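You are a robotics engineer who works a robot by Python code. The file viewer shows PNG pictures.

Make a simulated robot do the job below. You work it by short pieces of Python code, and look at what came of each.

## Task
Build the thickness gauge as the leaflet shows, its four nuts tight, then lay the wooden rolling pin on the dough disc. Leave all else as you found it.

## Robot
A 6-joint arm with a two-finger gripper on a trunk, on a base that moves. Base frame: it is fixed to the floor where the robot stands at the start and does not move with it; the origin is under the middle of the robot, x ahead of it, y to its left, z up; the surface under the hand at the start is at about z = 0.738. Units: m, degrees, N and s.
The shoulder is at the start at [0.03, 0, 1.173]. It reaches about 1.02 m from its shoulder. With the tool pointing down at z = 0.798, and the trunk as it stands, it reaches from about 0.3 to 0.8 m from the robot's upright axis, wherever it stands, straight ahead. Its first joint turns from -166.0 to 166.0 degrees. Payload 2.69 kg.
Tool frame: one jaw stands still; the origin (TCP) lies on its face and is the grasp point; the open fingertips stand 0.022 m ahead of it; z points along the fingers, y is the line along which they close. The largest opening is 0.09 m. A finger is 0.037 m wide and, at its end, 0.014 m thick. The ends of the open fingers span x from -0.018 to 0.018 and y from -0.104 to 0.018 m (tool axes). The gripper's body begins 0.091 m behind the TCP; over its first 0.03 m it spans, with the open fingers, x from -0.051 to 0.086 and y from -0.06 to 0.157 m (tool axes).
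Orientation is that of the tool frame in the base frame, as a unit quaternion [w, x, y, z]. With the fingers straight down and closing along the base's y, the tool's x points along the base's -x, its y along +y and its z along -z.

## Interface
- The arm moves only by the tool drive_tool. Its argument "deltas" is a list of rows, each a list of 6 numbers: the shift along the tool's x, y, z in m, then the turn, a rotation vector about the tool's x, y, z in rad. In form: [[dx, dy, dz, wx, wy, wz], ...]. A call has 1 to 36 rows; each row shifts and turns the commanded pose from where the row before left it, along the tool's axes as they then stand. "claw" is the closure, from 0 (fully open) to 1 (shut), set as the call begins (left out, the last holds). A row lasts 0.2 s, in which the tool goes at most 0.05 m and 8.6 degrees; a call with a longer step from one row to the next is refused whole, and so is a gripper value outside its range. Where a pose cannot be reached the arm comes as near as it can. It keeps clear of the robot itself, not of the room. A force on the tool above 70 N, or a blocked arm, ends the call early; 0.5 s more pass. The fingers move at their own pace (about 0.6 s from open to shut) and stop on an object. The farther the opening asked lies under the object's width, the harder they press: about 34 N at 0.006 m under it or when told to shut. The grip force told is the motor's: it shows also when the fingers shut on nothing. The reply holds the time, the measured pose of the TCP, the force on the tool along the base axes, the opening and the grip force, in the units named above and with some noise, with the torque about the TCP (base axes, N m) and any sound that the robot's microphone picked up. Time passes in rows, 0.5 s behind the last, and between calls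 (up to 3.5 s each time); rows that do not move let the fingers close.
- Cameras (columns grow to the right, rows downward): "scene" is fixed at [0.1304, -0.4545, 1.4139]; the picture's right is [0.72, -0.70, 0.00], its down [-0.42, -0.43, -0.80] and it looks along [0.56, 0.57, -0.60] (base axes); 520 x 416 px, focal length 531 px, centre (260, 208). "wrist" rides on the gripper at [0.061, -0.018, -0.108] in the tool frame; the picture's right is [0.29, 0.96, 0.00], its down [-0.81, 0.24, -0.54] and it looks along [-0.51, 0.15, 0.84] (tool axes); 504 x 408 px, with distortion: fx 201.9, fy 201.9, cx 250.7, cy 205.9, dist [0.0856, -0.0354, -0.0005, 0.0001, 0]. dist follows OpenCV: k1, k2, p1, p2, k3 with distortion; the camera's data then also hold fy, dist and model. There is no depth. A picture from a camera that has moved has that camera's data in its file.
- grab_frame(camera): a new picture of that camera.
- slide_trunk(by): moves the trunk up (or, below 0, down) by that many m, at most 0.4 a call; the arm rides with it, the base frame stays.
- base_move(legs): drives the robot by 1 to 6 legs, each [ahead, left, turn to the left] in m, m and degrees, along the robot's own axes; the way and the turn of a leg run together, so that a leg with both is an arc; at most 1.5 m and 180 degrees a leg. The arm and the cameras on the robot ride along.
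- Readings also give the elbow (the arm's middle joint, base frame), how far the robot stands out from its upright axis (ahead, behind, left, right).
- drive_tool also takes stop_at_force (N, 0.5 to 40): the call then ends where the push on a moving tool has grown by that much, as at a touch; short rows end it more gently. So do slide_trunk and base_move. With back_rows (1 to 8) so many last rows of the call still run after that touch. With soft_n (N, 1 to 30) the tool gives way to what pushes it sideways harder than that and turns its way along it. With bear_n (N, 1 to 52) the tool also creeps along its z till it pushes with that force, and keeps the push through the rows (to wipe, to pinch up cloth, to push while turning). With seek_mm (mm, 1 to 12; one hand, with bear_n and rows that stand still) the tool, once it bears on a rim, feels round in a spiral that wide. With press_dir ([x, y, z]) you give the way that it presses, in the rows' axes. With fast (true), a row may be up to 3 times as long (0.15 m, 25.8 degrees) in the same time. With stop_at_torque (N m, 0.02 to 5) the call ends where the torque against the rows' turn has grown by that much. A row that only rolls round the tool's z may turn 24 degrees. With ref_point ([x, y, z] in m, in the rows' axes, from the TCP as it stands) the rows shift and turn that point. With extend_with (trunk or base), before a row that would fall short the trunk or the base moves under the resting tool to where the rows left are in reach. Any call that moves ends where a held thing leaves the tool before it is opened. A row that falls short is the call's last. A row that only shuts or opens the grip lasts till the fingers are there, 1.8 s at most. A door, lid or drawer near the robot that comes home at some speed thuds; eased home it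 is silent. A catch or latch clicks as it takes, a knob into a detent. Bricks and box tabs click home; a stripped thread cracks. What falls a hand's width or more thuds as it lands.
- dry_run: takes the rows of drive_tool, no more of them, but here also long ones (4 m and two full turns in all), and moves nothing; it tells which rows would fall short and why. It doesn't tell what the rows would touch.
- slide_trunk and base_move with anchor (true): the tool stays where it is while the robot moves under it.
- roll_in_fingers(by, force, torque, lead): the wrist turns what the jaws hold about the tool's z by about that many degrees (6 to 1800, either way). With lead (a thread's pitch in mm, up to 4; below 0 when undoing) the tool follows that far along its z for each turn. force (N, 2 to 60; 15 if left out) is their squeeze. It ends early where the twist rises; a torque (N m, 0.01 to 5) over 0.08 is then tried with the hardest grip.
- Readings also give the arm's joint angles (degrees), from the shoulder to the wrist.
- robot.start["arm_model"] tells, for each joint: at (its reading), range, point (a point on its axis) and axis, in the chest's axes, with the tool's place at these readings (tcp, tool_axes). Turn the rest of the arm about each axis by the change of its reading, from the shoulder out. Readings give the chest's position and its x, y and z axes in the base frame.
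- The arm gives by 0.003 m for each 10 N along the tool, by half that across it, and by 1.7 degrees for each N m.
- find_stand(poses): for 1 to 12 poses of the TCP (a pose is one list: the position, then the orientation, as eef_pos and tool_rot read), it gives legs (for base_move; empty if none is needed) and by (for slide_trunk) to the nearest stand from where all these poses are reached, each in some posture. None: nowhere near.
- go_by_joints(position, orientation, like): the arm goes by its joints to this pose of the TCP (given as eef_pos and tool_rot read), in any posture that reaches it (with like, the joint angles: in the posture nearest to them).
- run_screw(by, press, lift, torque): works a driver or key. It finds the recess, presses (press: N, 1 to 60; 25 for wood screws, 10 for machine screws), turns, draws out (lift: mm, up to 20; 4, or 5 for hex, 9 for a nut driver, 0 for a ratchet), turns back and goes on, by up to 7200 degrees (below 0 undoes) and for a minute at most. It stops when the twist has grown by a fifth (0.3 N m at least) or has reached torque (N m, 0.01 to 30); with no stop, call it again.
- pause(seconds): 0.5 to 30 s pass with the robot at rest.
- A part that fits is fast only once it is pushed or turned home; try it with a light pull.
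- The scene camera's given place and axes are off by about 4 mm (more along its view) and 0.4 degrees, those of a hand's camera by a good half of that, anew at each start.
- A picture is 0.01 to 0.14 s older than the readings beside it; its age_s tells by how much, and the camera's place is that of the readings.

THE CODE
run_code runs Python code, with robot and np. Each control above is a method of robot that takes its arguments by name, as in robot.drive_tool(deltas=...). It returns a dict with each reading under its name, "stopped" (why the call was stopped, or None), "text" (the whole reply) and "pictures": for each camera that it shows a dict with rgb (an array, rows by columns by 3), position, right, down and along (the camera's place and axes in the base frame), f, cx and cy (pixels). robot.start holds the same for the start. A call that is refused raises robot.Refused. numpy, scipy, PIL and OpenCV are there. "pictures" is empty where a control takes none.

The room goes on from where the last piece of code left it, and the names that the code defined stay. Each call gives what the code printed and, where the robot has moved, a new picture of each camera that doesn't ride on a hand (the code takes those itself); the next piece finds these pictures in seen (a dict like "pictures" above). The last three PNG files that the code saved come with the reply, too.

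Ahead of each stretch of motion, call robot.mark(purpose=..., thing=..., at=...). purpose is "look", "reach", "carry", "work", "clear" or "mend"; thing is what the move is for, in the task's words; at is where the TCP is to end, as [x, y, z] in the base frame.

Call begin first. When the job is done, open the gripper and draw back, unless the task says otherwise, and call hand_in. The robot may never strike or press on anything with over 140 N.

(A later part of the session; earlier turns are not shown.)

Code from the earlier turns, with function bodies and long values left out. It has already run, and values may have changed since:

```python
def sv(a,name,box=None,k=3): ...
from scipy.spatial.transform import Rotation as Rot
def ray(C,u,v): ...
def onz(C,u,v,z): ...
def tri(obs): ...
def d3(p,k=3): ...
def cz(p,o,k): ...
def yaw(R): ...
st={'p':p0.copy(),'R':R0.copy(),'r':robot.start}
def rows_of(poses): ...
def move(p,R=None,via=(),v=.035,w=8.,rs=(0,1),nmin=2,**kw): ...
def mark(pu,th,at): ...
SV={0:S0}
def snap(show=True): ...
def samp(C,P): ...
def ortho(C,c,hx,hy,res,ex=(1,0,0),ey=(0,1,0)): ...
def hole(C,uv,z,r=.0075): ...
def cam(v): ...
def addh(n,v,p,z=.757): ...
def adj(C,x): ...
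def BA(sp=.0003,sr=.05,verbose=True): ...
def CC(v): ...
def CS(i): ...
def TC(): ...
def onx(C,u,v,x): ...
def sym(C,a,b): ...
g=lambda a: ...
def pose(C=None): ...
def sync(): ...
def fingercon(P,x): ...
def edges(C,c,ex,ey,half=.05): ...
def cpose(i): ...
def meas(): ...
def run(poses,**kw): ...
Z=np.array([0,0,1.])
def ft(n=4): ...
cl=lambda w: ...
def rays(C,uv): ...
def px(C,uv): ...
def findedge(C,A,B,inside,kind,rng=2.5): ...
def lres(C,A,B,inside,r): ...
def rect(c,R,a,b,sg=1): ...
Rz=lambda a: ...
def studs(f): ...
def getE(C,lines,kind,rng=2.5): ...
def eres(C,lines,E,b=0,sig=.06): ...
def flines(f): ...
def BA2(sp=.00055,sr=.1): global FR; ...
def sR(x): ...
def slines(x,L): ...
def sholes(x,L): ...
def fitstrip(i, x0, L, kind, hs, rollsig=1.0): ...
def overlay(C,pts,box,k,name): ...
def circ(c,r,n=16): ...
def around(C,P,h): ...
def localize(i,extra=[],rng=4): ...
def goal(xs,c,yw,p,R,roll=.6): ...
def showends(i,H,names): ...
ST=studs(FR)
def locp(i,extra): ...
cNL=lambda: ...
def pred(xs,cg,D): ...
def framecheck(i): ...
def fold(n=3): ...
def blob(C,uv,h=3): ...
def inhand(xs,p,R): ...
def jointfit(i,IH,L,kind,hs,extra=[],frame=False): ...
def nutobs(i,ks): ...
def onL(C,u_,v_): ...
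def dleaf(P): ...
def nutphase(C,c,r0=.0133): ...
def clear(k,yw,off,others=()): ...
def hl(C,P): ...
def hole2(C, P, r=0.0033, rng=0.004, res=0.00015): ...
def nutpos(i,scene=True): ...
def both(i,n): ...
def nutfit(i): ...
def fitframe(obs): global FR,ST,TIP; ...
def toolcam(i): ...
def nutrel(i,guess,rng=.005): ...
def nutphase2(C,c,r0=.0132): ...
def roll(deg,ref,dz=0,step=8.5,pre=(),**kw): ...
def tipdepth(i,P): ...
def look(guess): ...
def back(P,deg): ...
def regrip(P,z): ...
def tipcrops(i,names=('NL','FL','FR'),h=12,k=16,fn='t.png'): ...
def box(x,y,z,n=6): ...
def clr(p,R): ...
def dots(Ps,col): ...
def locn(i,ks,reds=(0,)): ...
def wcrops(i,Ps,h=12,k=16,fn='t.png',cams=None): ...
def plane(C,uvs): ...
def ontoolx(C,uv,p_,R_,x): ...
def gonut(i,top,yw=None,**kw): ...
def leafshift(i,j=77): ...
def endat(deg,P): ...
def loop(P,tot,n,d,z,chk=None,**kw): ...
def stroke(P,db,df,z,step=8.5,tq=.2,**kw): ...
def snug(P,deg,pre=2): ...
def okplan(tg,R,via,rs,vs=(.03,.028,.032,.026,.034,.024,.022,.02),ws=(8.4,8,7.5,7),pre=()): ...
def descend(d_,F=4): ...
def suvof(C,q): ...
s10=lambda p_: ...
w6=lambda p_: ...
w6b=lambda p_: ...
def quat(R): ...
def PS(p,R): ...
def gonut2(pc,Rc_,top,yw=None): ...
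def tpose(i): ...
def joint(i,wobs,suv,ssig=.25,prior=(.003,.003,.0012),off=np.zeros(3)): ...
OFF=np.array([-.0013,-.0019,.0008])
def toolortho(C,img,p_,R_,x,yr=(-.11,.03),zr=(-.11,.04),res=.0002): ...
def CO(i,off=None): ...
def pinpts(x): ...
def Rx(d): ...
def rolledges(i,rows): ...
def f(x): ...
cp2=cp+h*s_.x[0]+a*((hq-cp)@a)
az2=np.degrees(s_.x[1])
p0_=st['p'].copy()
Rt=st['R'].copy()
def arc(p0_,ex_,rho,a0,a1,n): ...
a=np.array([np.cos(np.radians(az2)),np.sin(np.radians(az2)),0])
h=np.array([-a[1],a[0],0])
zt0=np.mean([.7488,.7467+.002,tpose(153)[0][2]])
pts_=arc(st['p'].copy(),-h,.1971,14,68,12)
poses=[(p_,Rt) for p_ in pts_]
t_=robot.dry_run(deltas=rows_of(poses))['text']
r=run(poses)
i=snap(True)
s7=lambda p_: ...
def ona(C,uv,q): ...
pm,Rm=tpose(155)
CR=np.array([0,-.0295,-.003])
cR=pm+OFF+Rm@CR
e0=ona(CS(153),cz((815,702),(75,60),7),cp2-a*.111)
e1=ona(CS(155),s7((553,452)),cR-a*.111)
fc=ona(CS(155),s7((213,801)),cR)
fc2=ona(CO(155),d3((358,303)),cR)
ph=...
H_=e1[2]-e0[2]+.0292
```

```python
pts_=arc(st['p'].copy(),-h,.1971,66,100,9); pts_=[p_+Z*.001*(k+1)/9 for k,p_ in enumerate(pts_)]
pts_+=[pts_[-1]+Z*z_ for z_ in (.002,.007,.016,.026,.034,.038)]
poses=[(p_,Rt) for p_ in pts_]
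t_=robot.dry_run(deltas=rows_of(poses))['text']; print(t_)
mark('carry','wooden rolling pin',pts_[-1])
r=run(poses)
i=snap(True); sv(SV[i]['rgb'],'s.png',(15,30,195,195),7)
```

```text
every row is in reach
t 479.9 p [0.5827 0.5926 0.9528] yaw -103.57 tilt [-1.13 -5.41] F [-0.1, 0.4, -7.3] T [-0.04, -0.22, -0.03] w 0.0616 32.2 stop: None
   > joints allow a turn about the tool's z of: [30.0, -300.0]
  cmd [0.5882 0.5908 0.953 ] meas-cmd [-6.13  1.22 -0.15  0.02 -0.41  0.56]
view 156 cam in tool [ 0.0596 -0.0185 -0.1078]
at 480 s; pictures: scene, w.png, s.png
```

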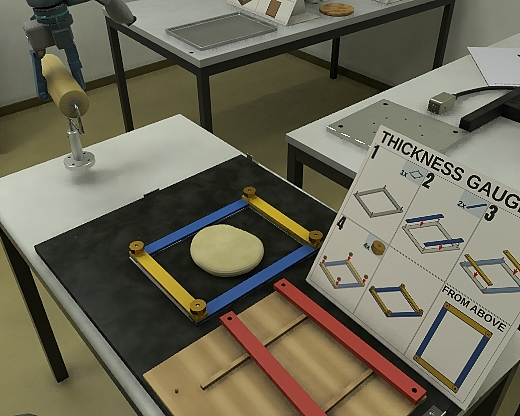

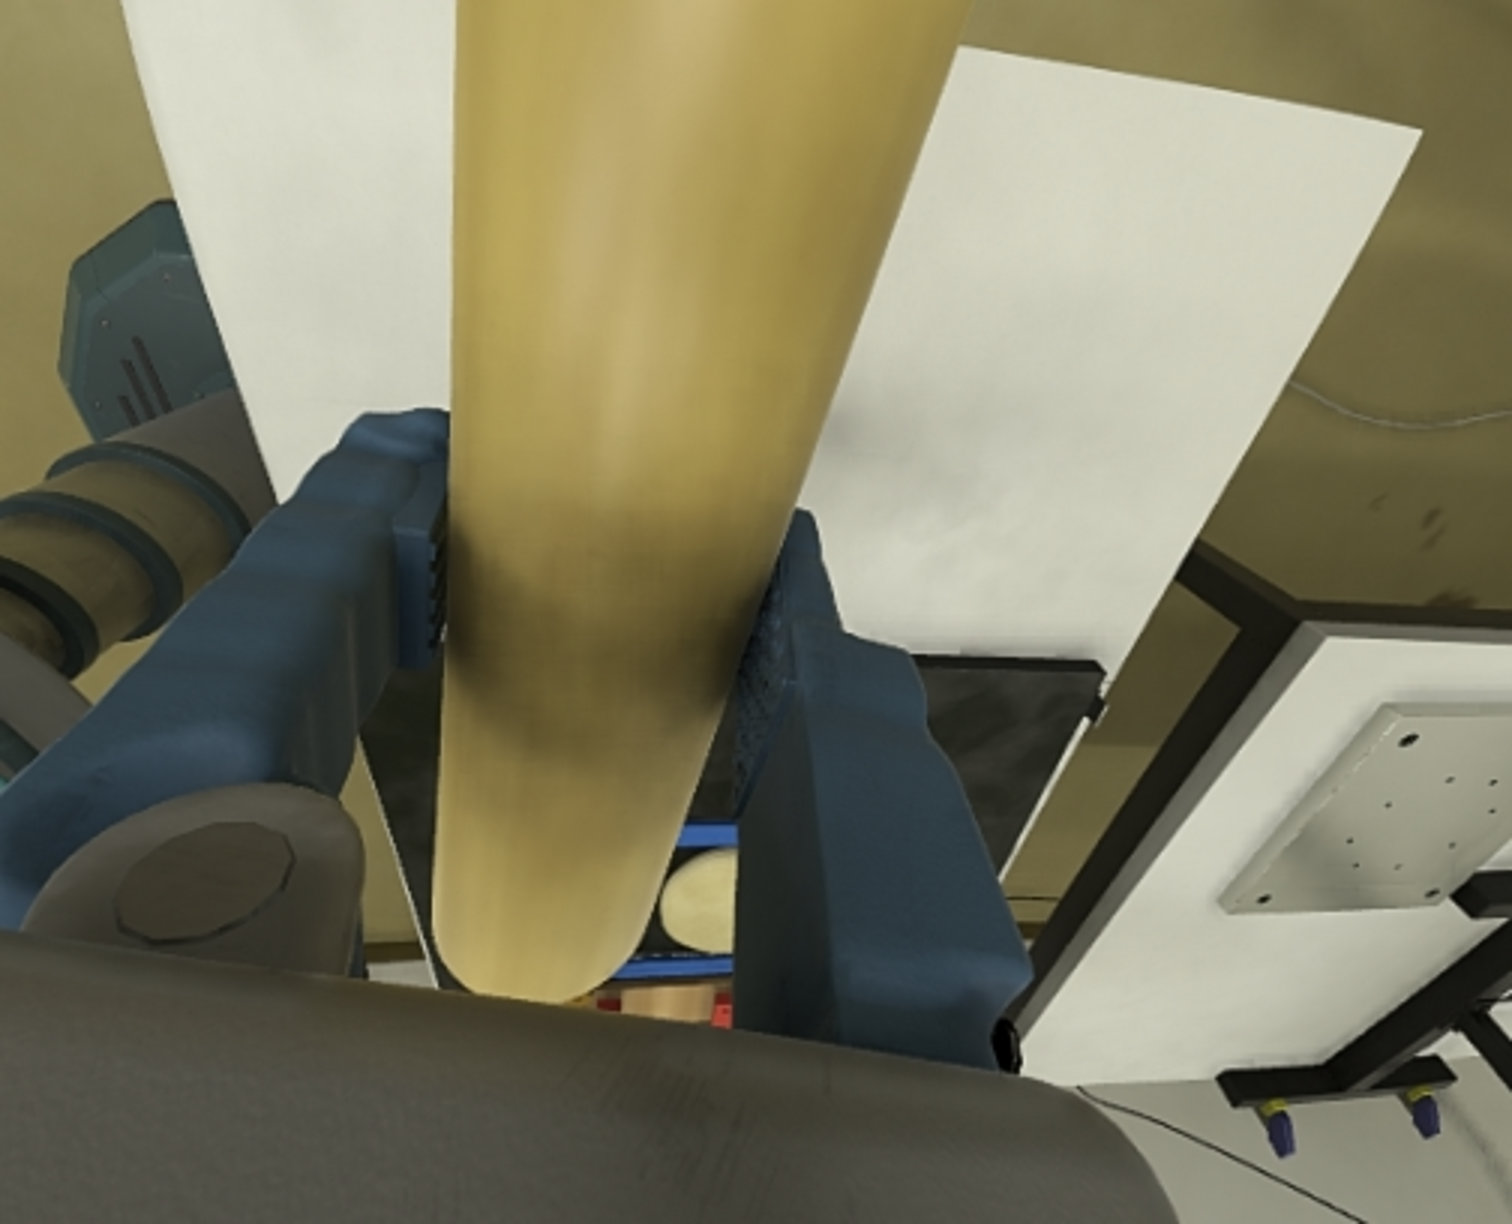

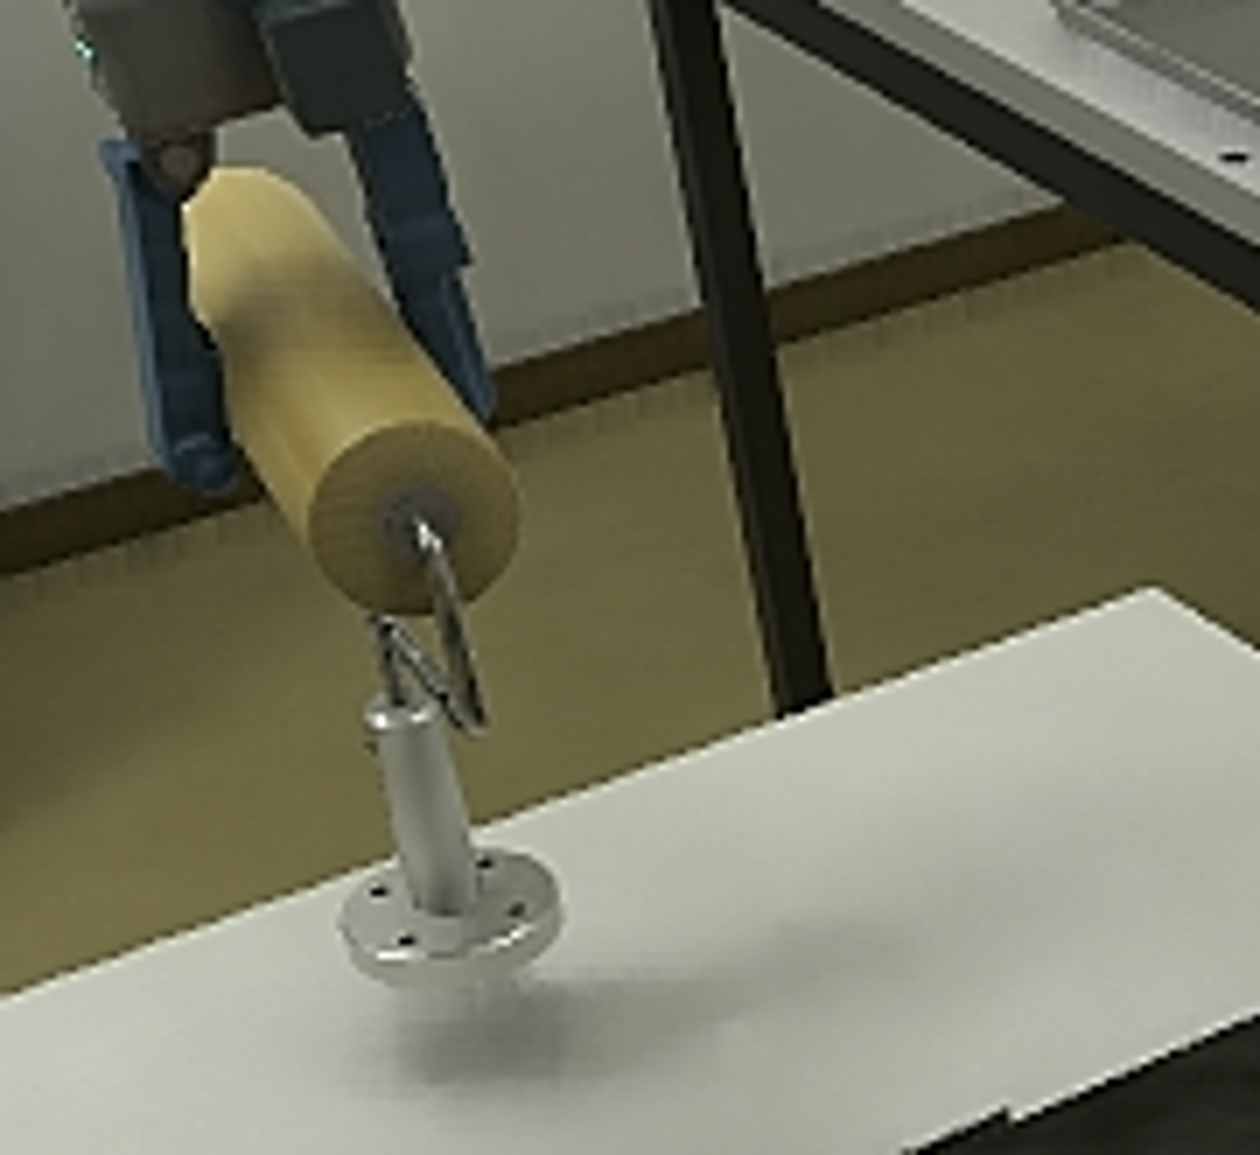

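```python
pm,Rm=tpose(156); cR=pm+OFF+Rm@CR
yf=-3.4; ux=np.array([np.cos(np.radians(yf)),np.sin(np.radians(yf)),0]); uy=np.array([-ux[1],ux[0],0])
cF=np.array([.6060,.1395,.757+.0292])+ux*.025
cS=cF-ux*(.1914+.0345); cS[2]=.739+.195+.014
Rn=Rot.from_rotvec([0,0,np.radians(yf-90-yaw(Rm))]).as_matrix()
ctrl=np.array([cR,cR+np.array([-.09,-.08,.025]),cS+np.array([-.005,.2,.025]),cS])
tt=np.linspace(0,1,400); B_=sum(c*(np.array([1,3,3,1])[k]*tt**k*(1-tt)**(3-k))[:,None] for k,c in enumerate(ctrl))
sl=np.r_[0,np.cumsum(np.linalg.norm(np.diff(B_,axis=0),axis=1))]; n=22; t=np.linspace(0,1,n+1)[1:]; s=10*t**3-15*t**4+6*t**5
cs=np.stack([np.interp(s*sl[-1],sl,B_[:,k]) for k in range(3)],1)
print('gap to NL nut',np.linalg.norm(B_[:,:2]-ST['NL'][:2],axis=1).min()-.0345-.018,cS)
R0_=st['R'].copy(); e_=cR-(st['p']+R0_@CR); dy=np.radians(yf-90-yaw(Rm))
poses=[]
for c,s1 in zip(cs,s):
    R_=Rot.from_rotvec([0,0,dy*s1]).as_matrix()@R0_; poses.append((c-e_-R_@CR,R_))
t_=robot.dry_run(deltas=rows_of(poses))['text']; print(t_)
if 'every row' in t_:
    mark('carry','wooden rolling pin',poses[-1][0]); r=run(poses); print(r['joint angles'])
    i=snap(True); sv(SV[i]['rgb'],'s.png',(20,130,280,350),5)
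```

```text
gap to NL nut 0.01899577167396441 [0.4055 0.1514 0.948 ]
every row is in reach
t 485.1 p [0.4423 0.1526 0.9468] yaw -93.72 tilt [-0.17 -5.35] F [0.0, 0.2, -7.6] T [-0.02, -0.25, 0.0] w 0.0616 32.9 stop: None
   > joints allow a turn about the tool's z of: [120.0, -230.0]
  cmd [0.4431 0.1509 0.9471] meas-cmd [-1.2   0.88 -0.1  -0.01 -0.33  0.15]
[29.9, 27.1, 0.0, 130.5, 8.3, 17.7, 55.3]
view 157 cam in tool [ 0.0594 -0.0185 -0.1078]
at 485 s; pictures: scene, w.png, s.png
```

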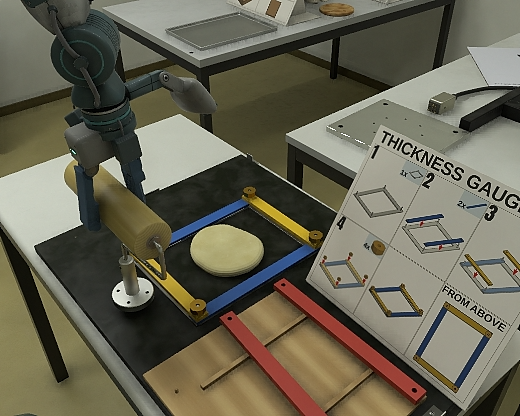

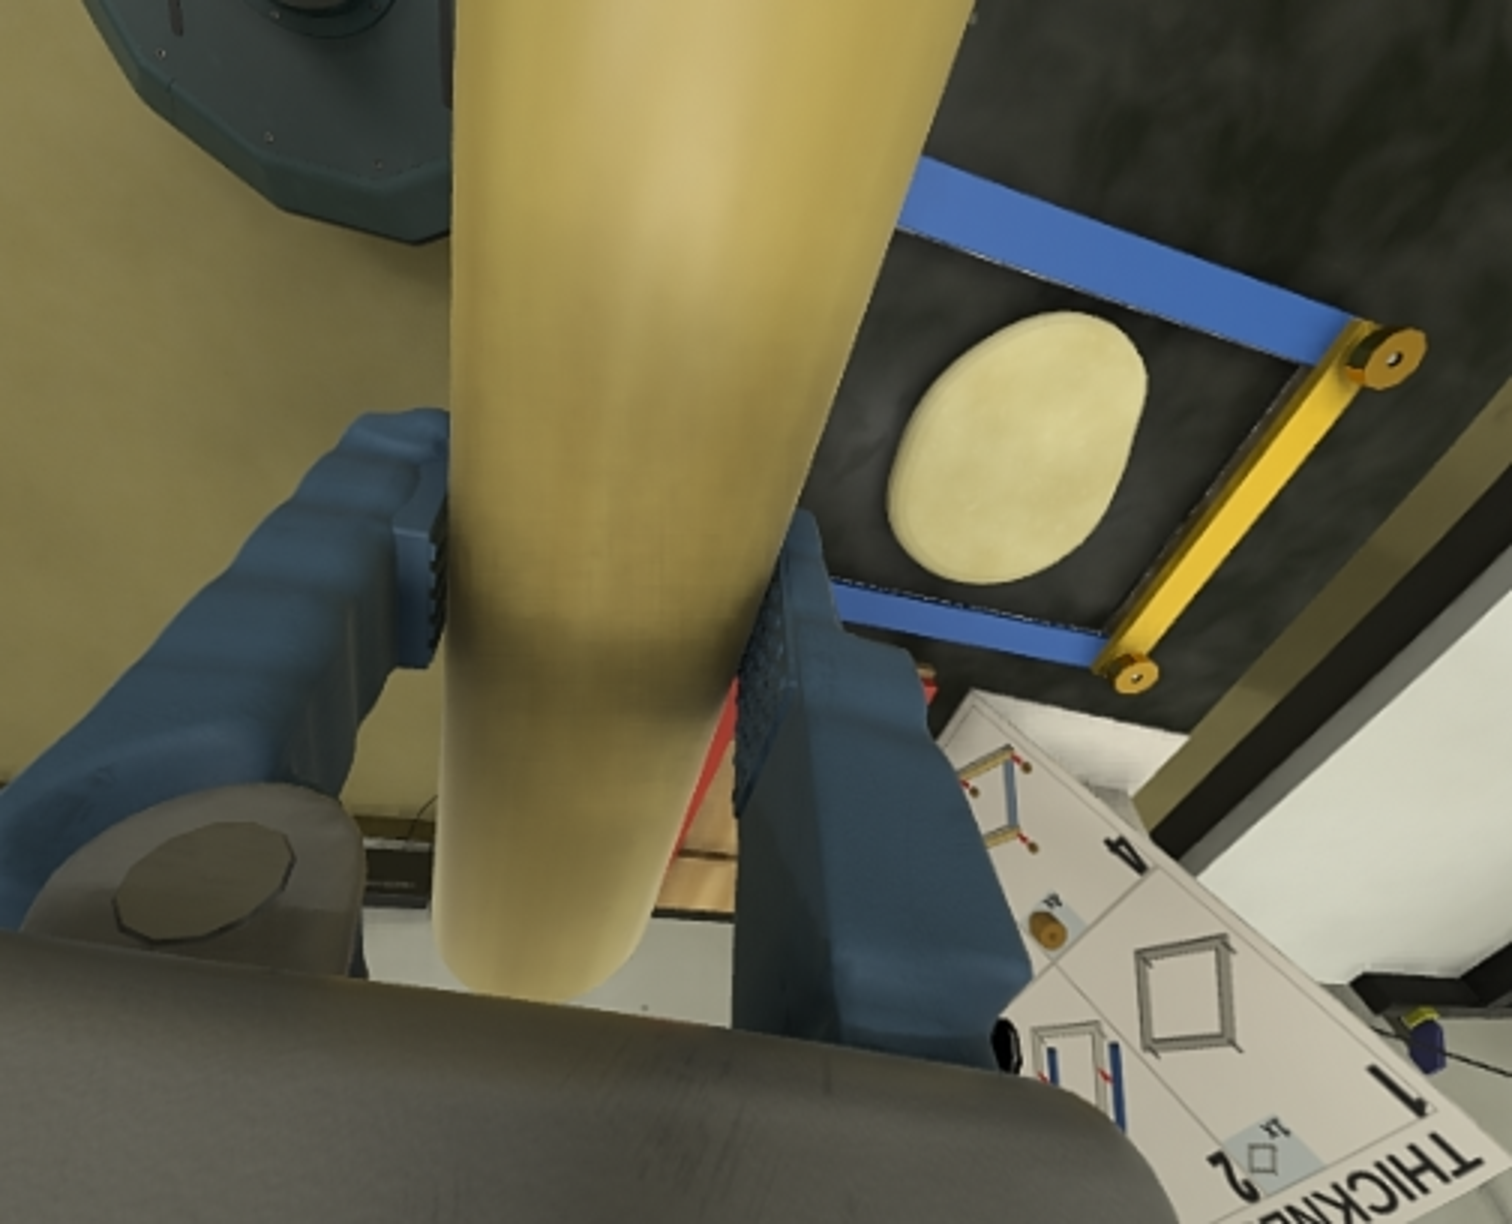

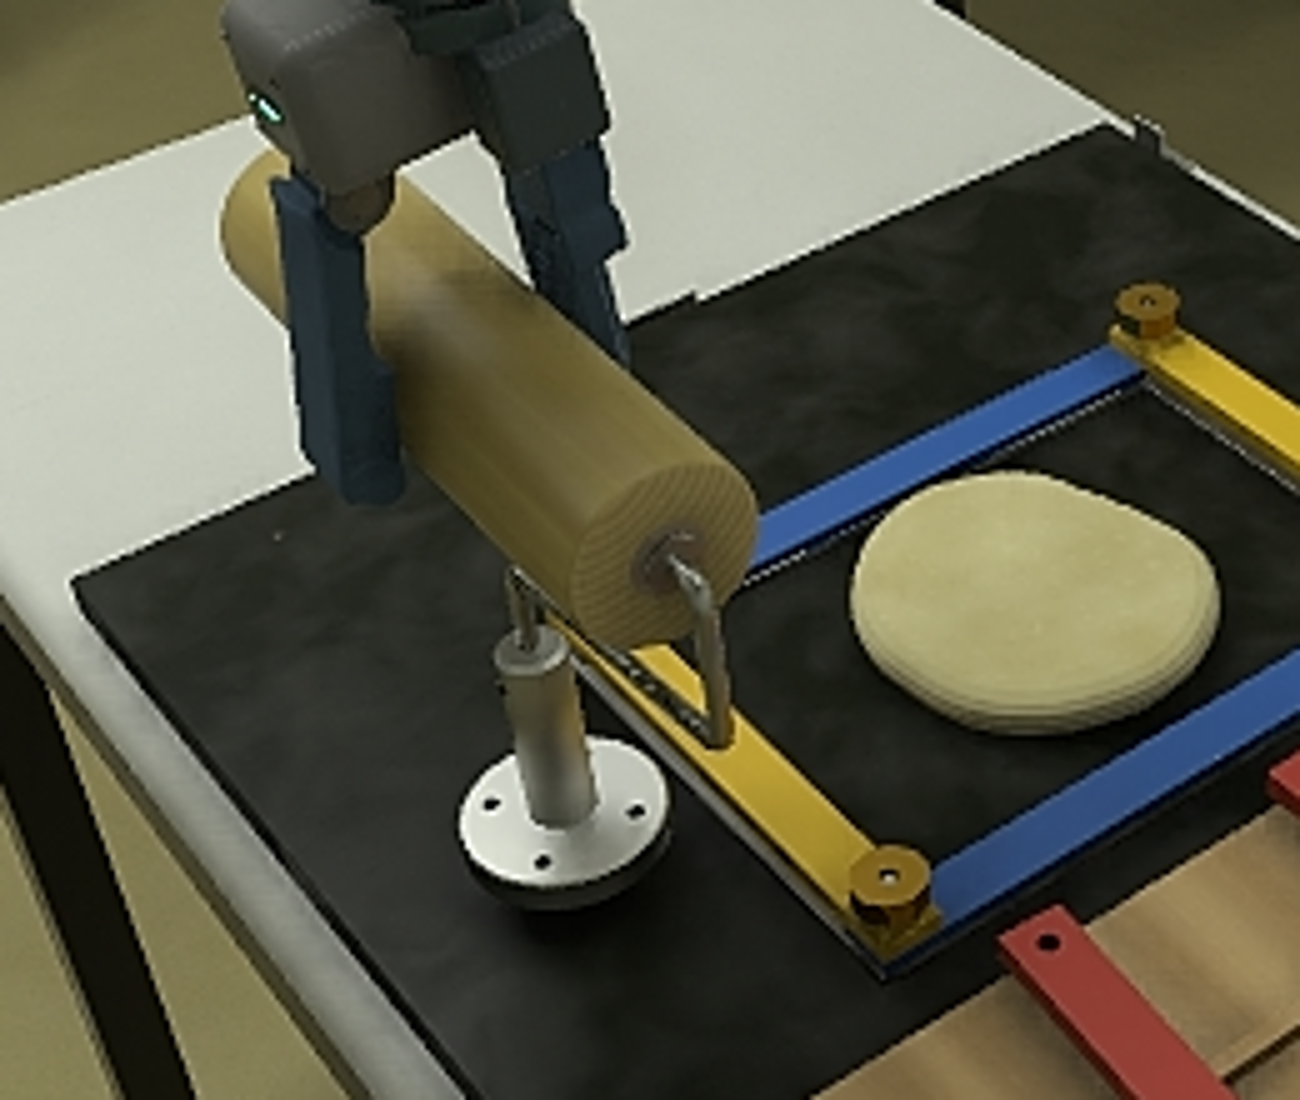

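```python
s5=lambda p_:cz(p_,(20,130),5); a=uy.copy(); h=-ux
pm,Rm=tpose(157); O3=np.array([0,-.0025,.0004]); cR=pm+O3+Rm@CR
fc=onz(CS(157),*s5((563.5,807)),cR[2]-.182); e1=onz(CS(157),*s5((664,558)),cR[2])+uy*.111
print(cR,fc,e1,'want',cS)
print('dough',[np.round(onz(CO(157,O3),*d3(p_),.752),3) for p_ in ((888,495),(1070,311),(1135,440),(985,583))])
lat=np.r_[(cS-(fc+cR)/2)[:2],0]; print(lat)
p0_=st['p'].copy(); Rt=st['R'].copy()
zs=[.001,.003,.006,.009,.011,.0125,.014,.0155,.017,.0185]
mark('carry','wooden rolling pin',p0_+lat-Z*.0155)
r=run([(p0_+lat*min(1,(k+1)/4)-Z*z_,Rt) for k,z_ in enumerate(zs)],stop_at_force=3.5)
i=snap(False); sv(SV[i]['rgb'],'s.png',(20,130,280,350),5)
```

```text
[0.4119 0.1504 0.9478] [0.4121 0.1514 0.7658] [0.4106 0.151  0.9478] want [0.4055 0.1514 0.948 ]
dough [array([0.544, 0.111, 0.752]), array([0.597, 0.211, 0.752]), array([0.663, 0.163, 0.752]), array([0.623, 0.068, 0.752])]
[-0.0066  0.0005  0.    ]
t 487.2 p [0.4346 0.1522 0.9344] yaw -93.73 tilt [-0.34 -5.34] F [-0.2, 0.1, -6.1] T [-0.09, -0.16, 0.05] w 0.0616 32.6 stop: stopped in row 8: the force on the tool changed by as much as was asked; the commanded pose now lies on the row's line, as far along as the tool got
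   > joints allow a turn about the tool's z of: [120.0, -220.0]
   > stopped in row 8: the force on the tool changed by as much as was asked; the commanded pose now lies on the row's line, as far along as the tool got
  cmd [0.4366 0.1514 0.9286] meas-cmd [-2.66  0.59  5.9  -0.12 -0.27  0.15]
  cmd now [0.4366 0.1514 0.9345]
view 158 cam in tool [ 0.0606 -0.0191 -0.1077]
at 487 s; pictures: scene, s.png
```

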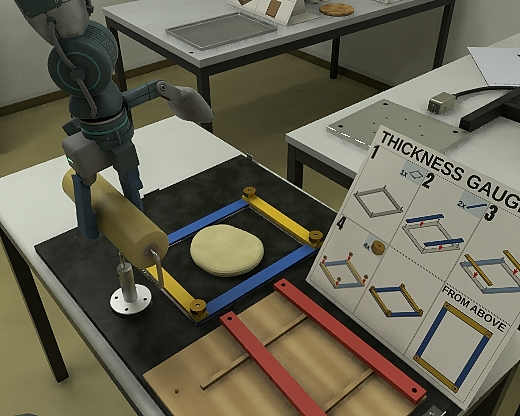

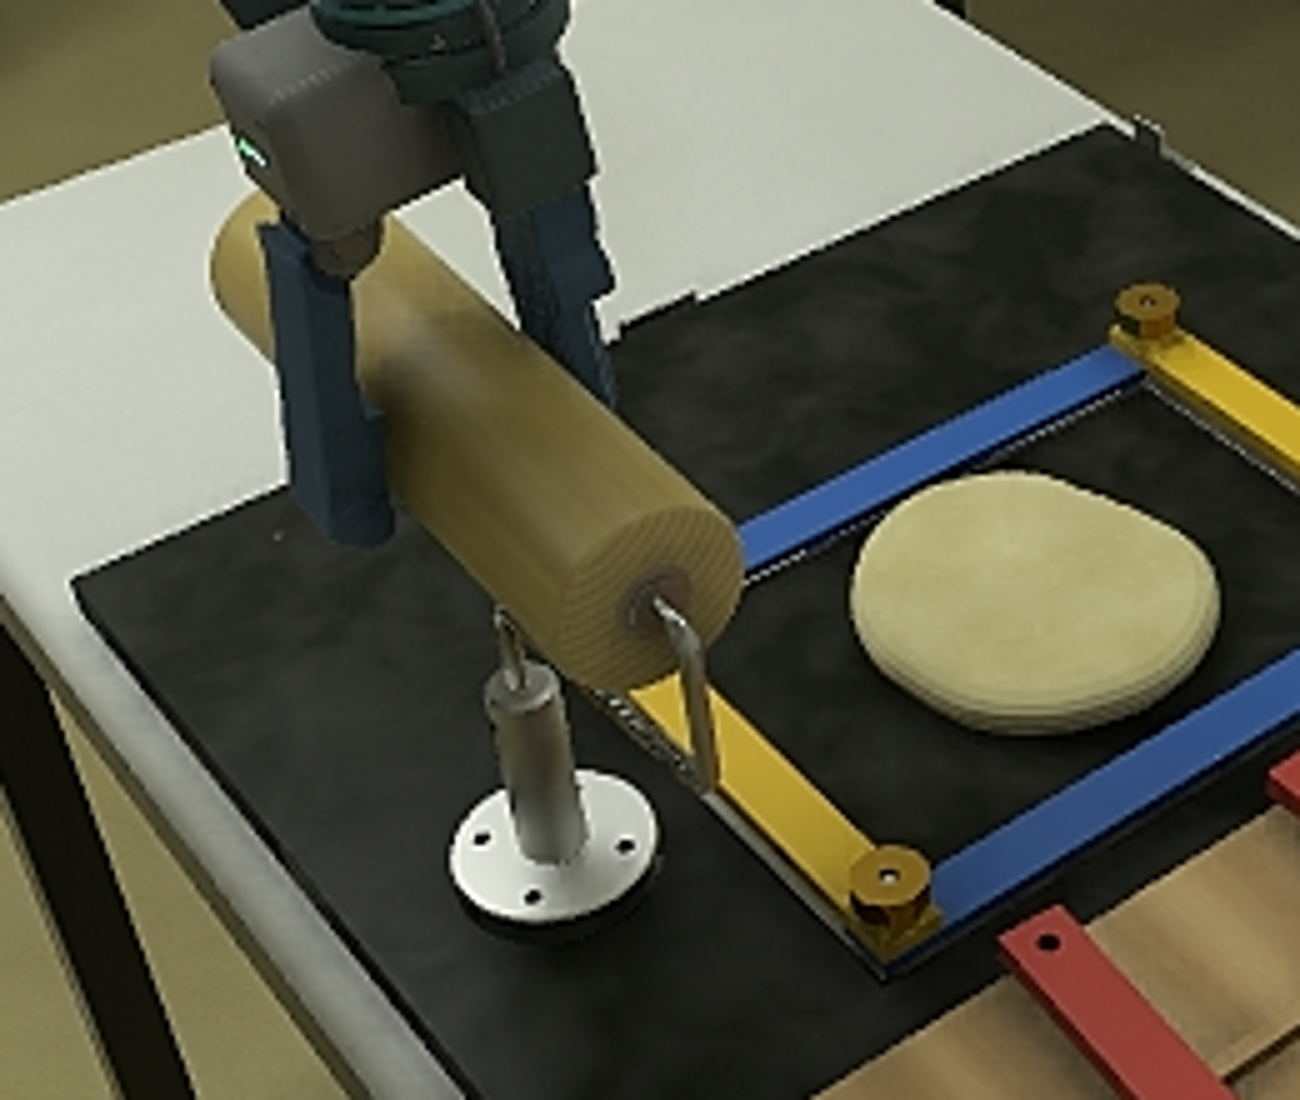

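```python
rho=np.hypot(.196,.0345); pS=st['p'].copy(); a0=np.radians(100)
def arcp(psi,dr): 
    q=np.radians(psi); return pS+((rho+dr)*np.cos(q)-rho*np.cos(a0))*ux+((rho+dr)*np.sin(q)-rho*np.sin(a0))*Z
n=12; t=np.linspace(0,1,n+1)[1:]; s=t-np.sin(2*np.pi*t)/(2*np.pi)*.9
poses=[(arcp(100-55*s1,-.0014),Rt) for s1 in s]
t_=robot.dry_run(deltas=rows_of(poses+[(arcp(q,-.001),Rt) for q in (35,25,14)]))['text']; print(t_)
mark('carry','wooden rolling pin',poses[-1][0]); r=run(poses)
i=snap(True); sv(SV[i]['rgb'],'s.png',(80,130,340,350),5)
```

```text
every row is in reach
t 490.0 p [0.6084 0.1424 0.8792] yaw -93.39 tilt [ 0.   -5.35] F [-1.0, 0.5, -5.5] T [0.07, -0.1, -0.05] w 0.0616 32.6 stop: None
   > joints allow a turn about the tool's z of: [100.0, -240.0]
  cmd [0.6105 0.1411 0.8782] meas-cmd [-2.16  1.16  1.25  0.34 -0.24  0.43]
view 159 cam in tool [ 0.0605 -0.0176 -0.1082]
at 490 s; pictures: scene, w.png, s.png
```

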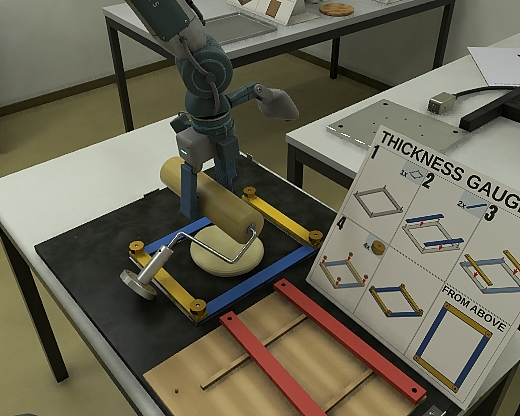

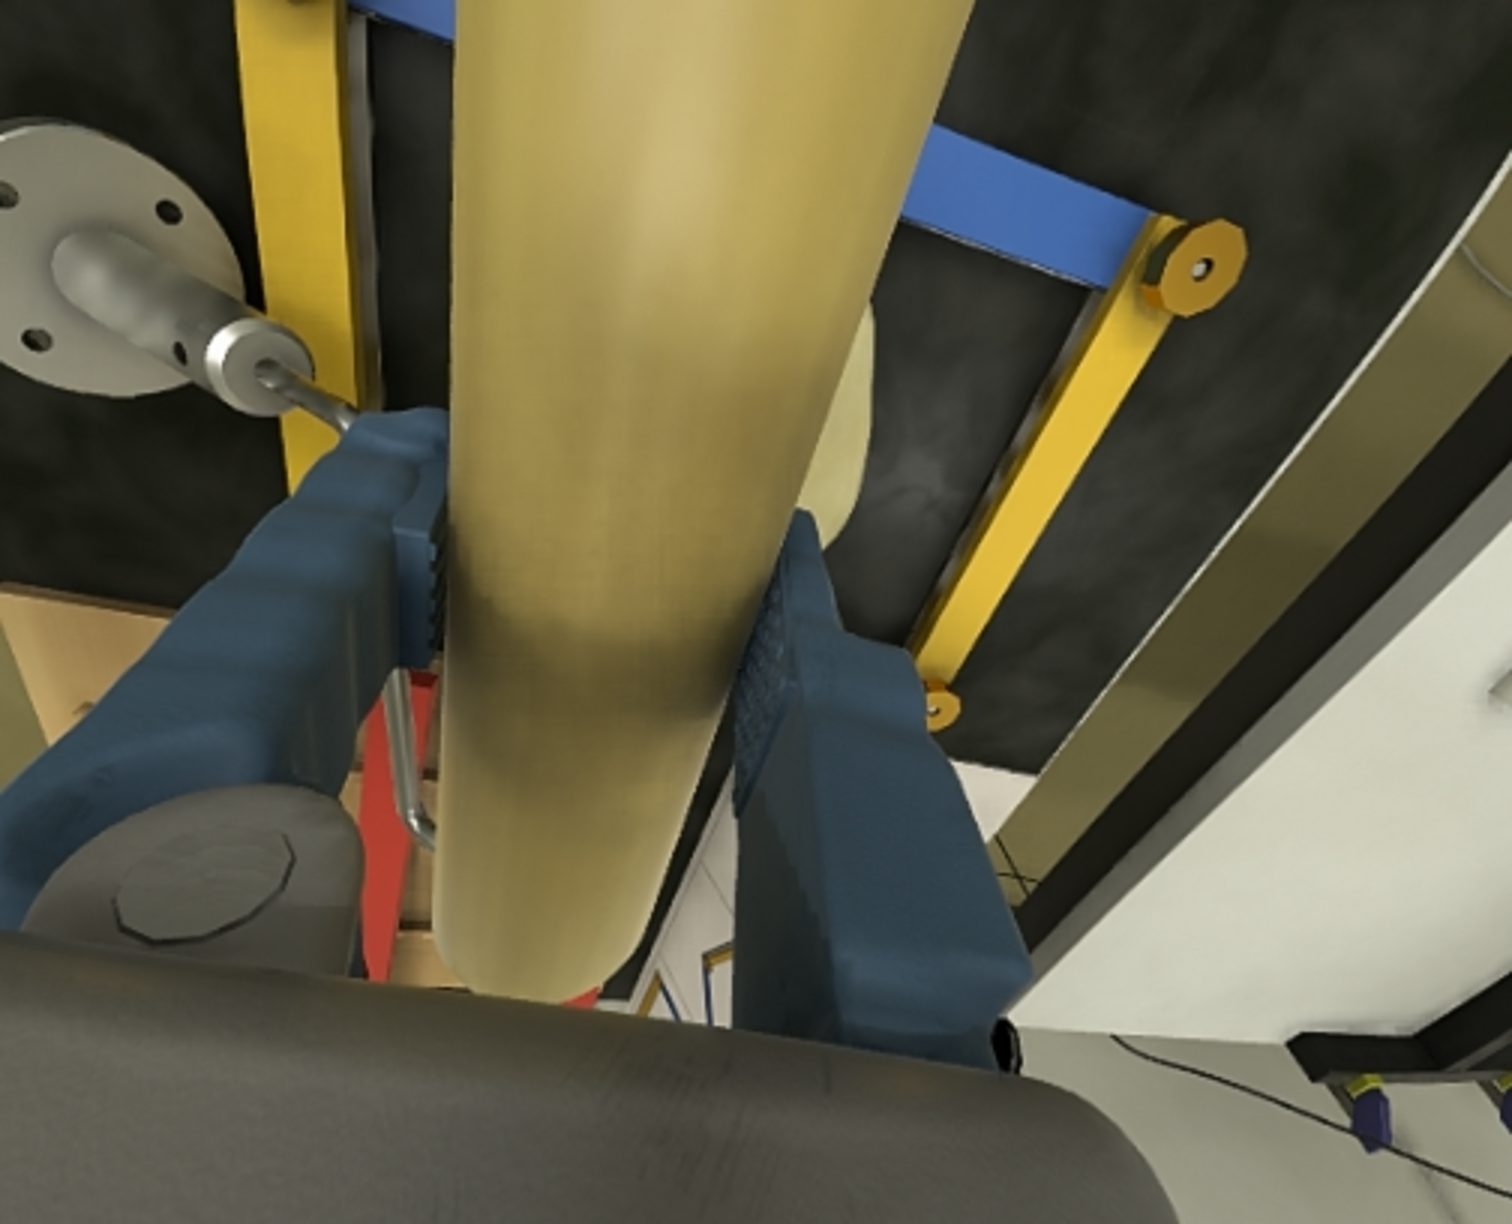

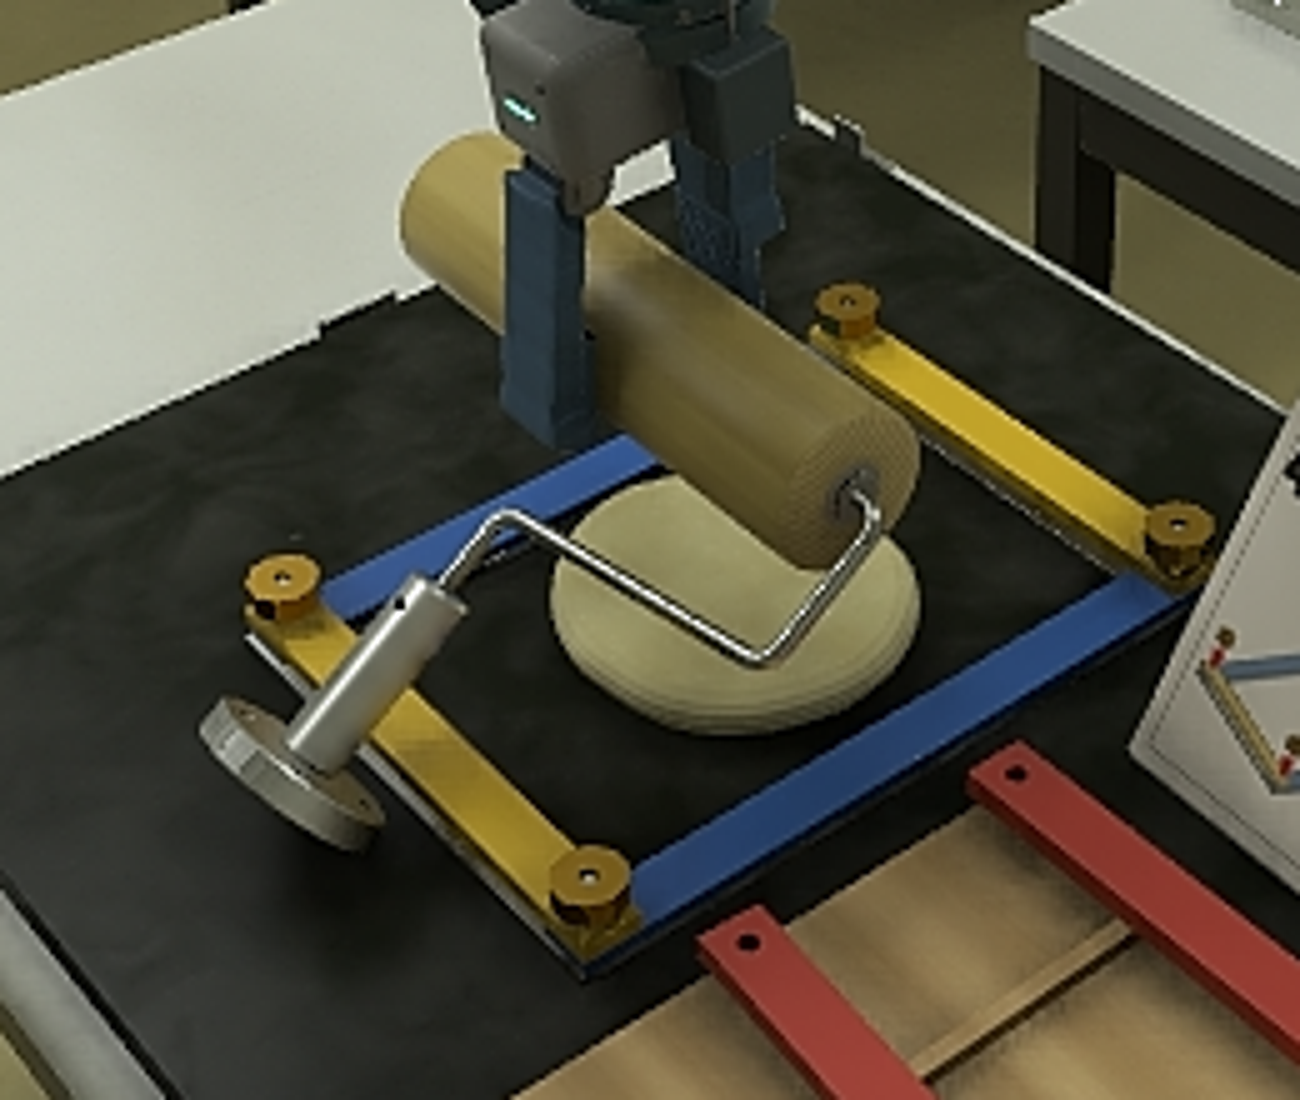

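```python
n=8; t=np.linspace(0,1,n+1)[1:]; s=t-np.sin(2*np.pi*t)/(2*np.pi)*.8
poses=[(arcp(45-28*s1,-.0014),Rt) for s1 in s]
mark('carry','wooden rolling pin',arcp(13.6,-.0014)); r=run(poses)
r=run([(arcp(q,-.0014),Rt) for q in np.arange(16.55,11.9,-.45)],stop_at_force=4.5)
i=snap(True); sv(SV[i]['rgb'],'s.png',(80,130,340,350),5)
```

```text
t 492.1 p [0.6588 0.1407 0.7977] yaw -93.24 tilt [-0.23 -5.26] F [0.7, -0.1, -3.9] T [0.04, -0.14, -0.06] w 0.0616 32.6 stop: None
   > joints allow a turn about the tool's z of: [100.0, -240.0]
  cmd [0.6597 0.1381 0.7962] meas-cmd [-0.43  1.5   1.21  0.06 -0.27  0.56]
t 495.1 p [0.6645 0.1405 0.7839] yaw -93.16 tilt [-0.14 -5.18] F [-1.3, -0.2, -2.8] T [0.01, -0.1, 0.04] w 0.0616 33.2 stop: stopped in row 11: the force on the tool changed by as much as was asked; the commanded pose now lies on the row's line, as far along as the tool got
   > joints allow a turn about the tool's z of: [100.0, -240.0]
   > stopped in row 11: the force on the tool changed by as much as was asked; the commanded pose now lies on the row's line, as far along as the tool got
  cmd [0.664  0.1379 0.7797] meas-cmd [-0.04  2.49  3.99  0.08 -0.08  0.62]
  cmd now [0.6631 0.1379 0.7836]
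view 160 cam in tool [ 0.0607 -0.0188 -0.1073]
at 495 s; pictures: scene, w.png, s.png
```

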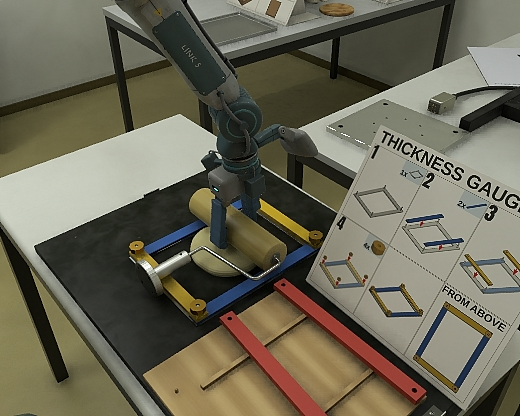

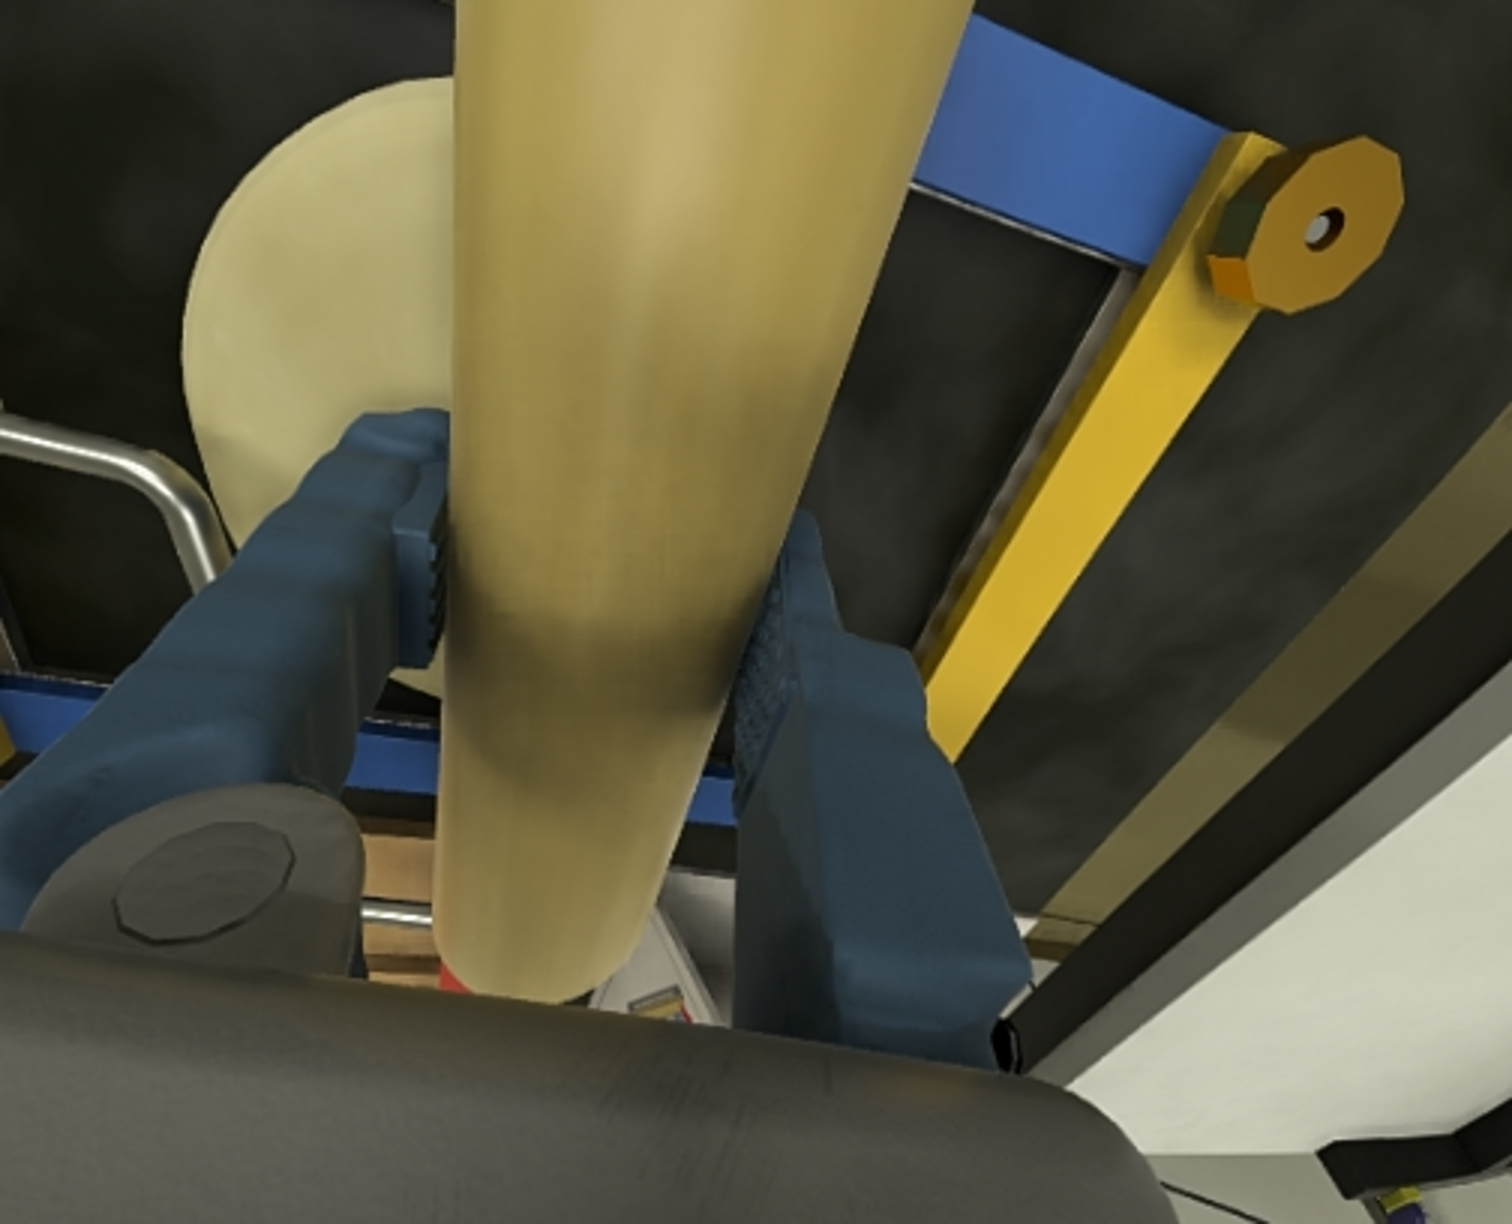

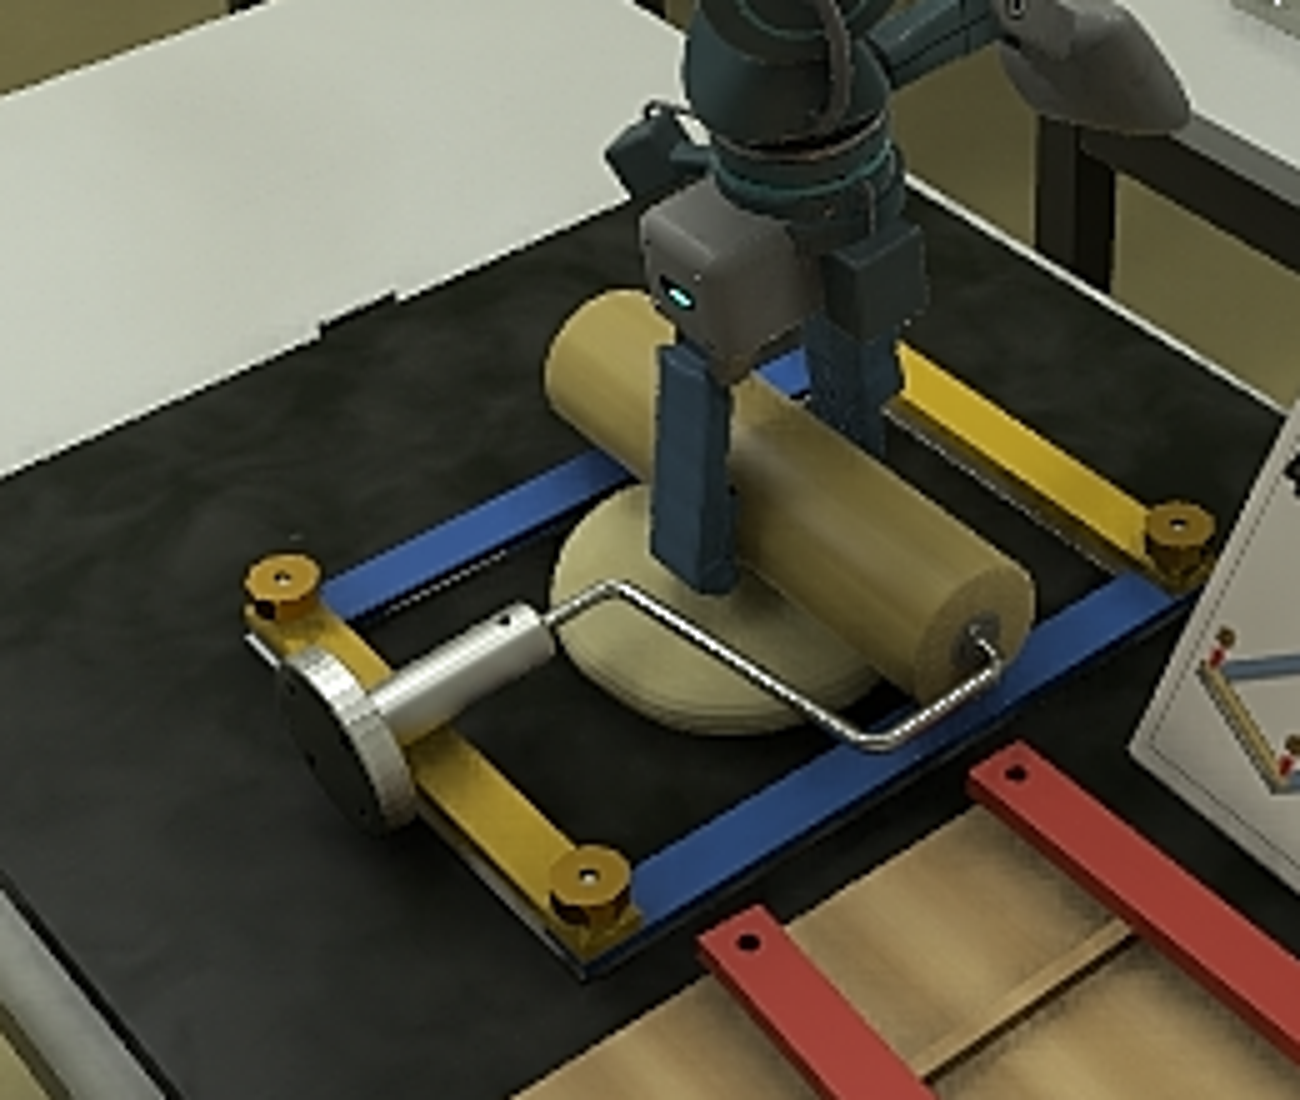

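```python
p0_=st['p'].copy(); Rt=st['R'].copy(); pa=p0_+Rt[:,1]*.002
pre=[(p0_-Z*.0003,Rt),(p0_+Rt[:,1]*.001,Rt),(pa,Rt)]+[(pa-Rt[:,2]*d_,Rt) for d_ in (.004,.014,.03,.05,.075)]
pe=pre[-1][0]
pre+=[(pe+np.array(d_),Rt) for d_ in ((-.004,.003,.027),(-.011,.012,.052),(-.019,.028,.072),(-.026,.046,.085),(-.03,.058,.09),(-.031,.062,.091))]
mark('clear','wooden rolling pin',pre[-1][0]); r=run(pre[:8],claw=cl(.070)); r=run(pre[8:],claw=0)
i=snap(True); sv(SV[i]['rgb'],'s.png',(80,130,400,400),4.5 if False else 4); print(leafshift(i))
```

```text
t 497.6 p [0.6576 0.1419 0.8595] yaw -93.16 tilt [-0.14 -5.18] F [0.1, 0.3, 0.5] T [0.03, -0.06, -0.01] w 0.0697 0.0 stop: None
   > joints allow a turn about the tool's z of: [100.0, -240.0]
  cmd [0.6586 0.1383 0.8585] meas-cmd [-0.77  3.83  1.24  0.19 -0.05  0.66]
t 499.3 p [0.6258 0.2018 0.9514] yaw -93.24 tilt [-0.23 -5.26] F [-0.1, 1.0, -0.4] T [0.0, 0.03, -0.03] w 0.0895 0.1 stop: None
   > joints allow a turn about the tool's z of: [90.0, -240.0]
  cmd [0.6276 0.2003 0.9495] meas-cmd [-1.56  1.72  1.49  0.24 -0.19  0.64]
view 161 cam in tool [ 0.0609 -0.0173 -0.1069]
[-0.   -0.01]
at 499 s; pictures: scene, w.png, s.png
```

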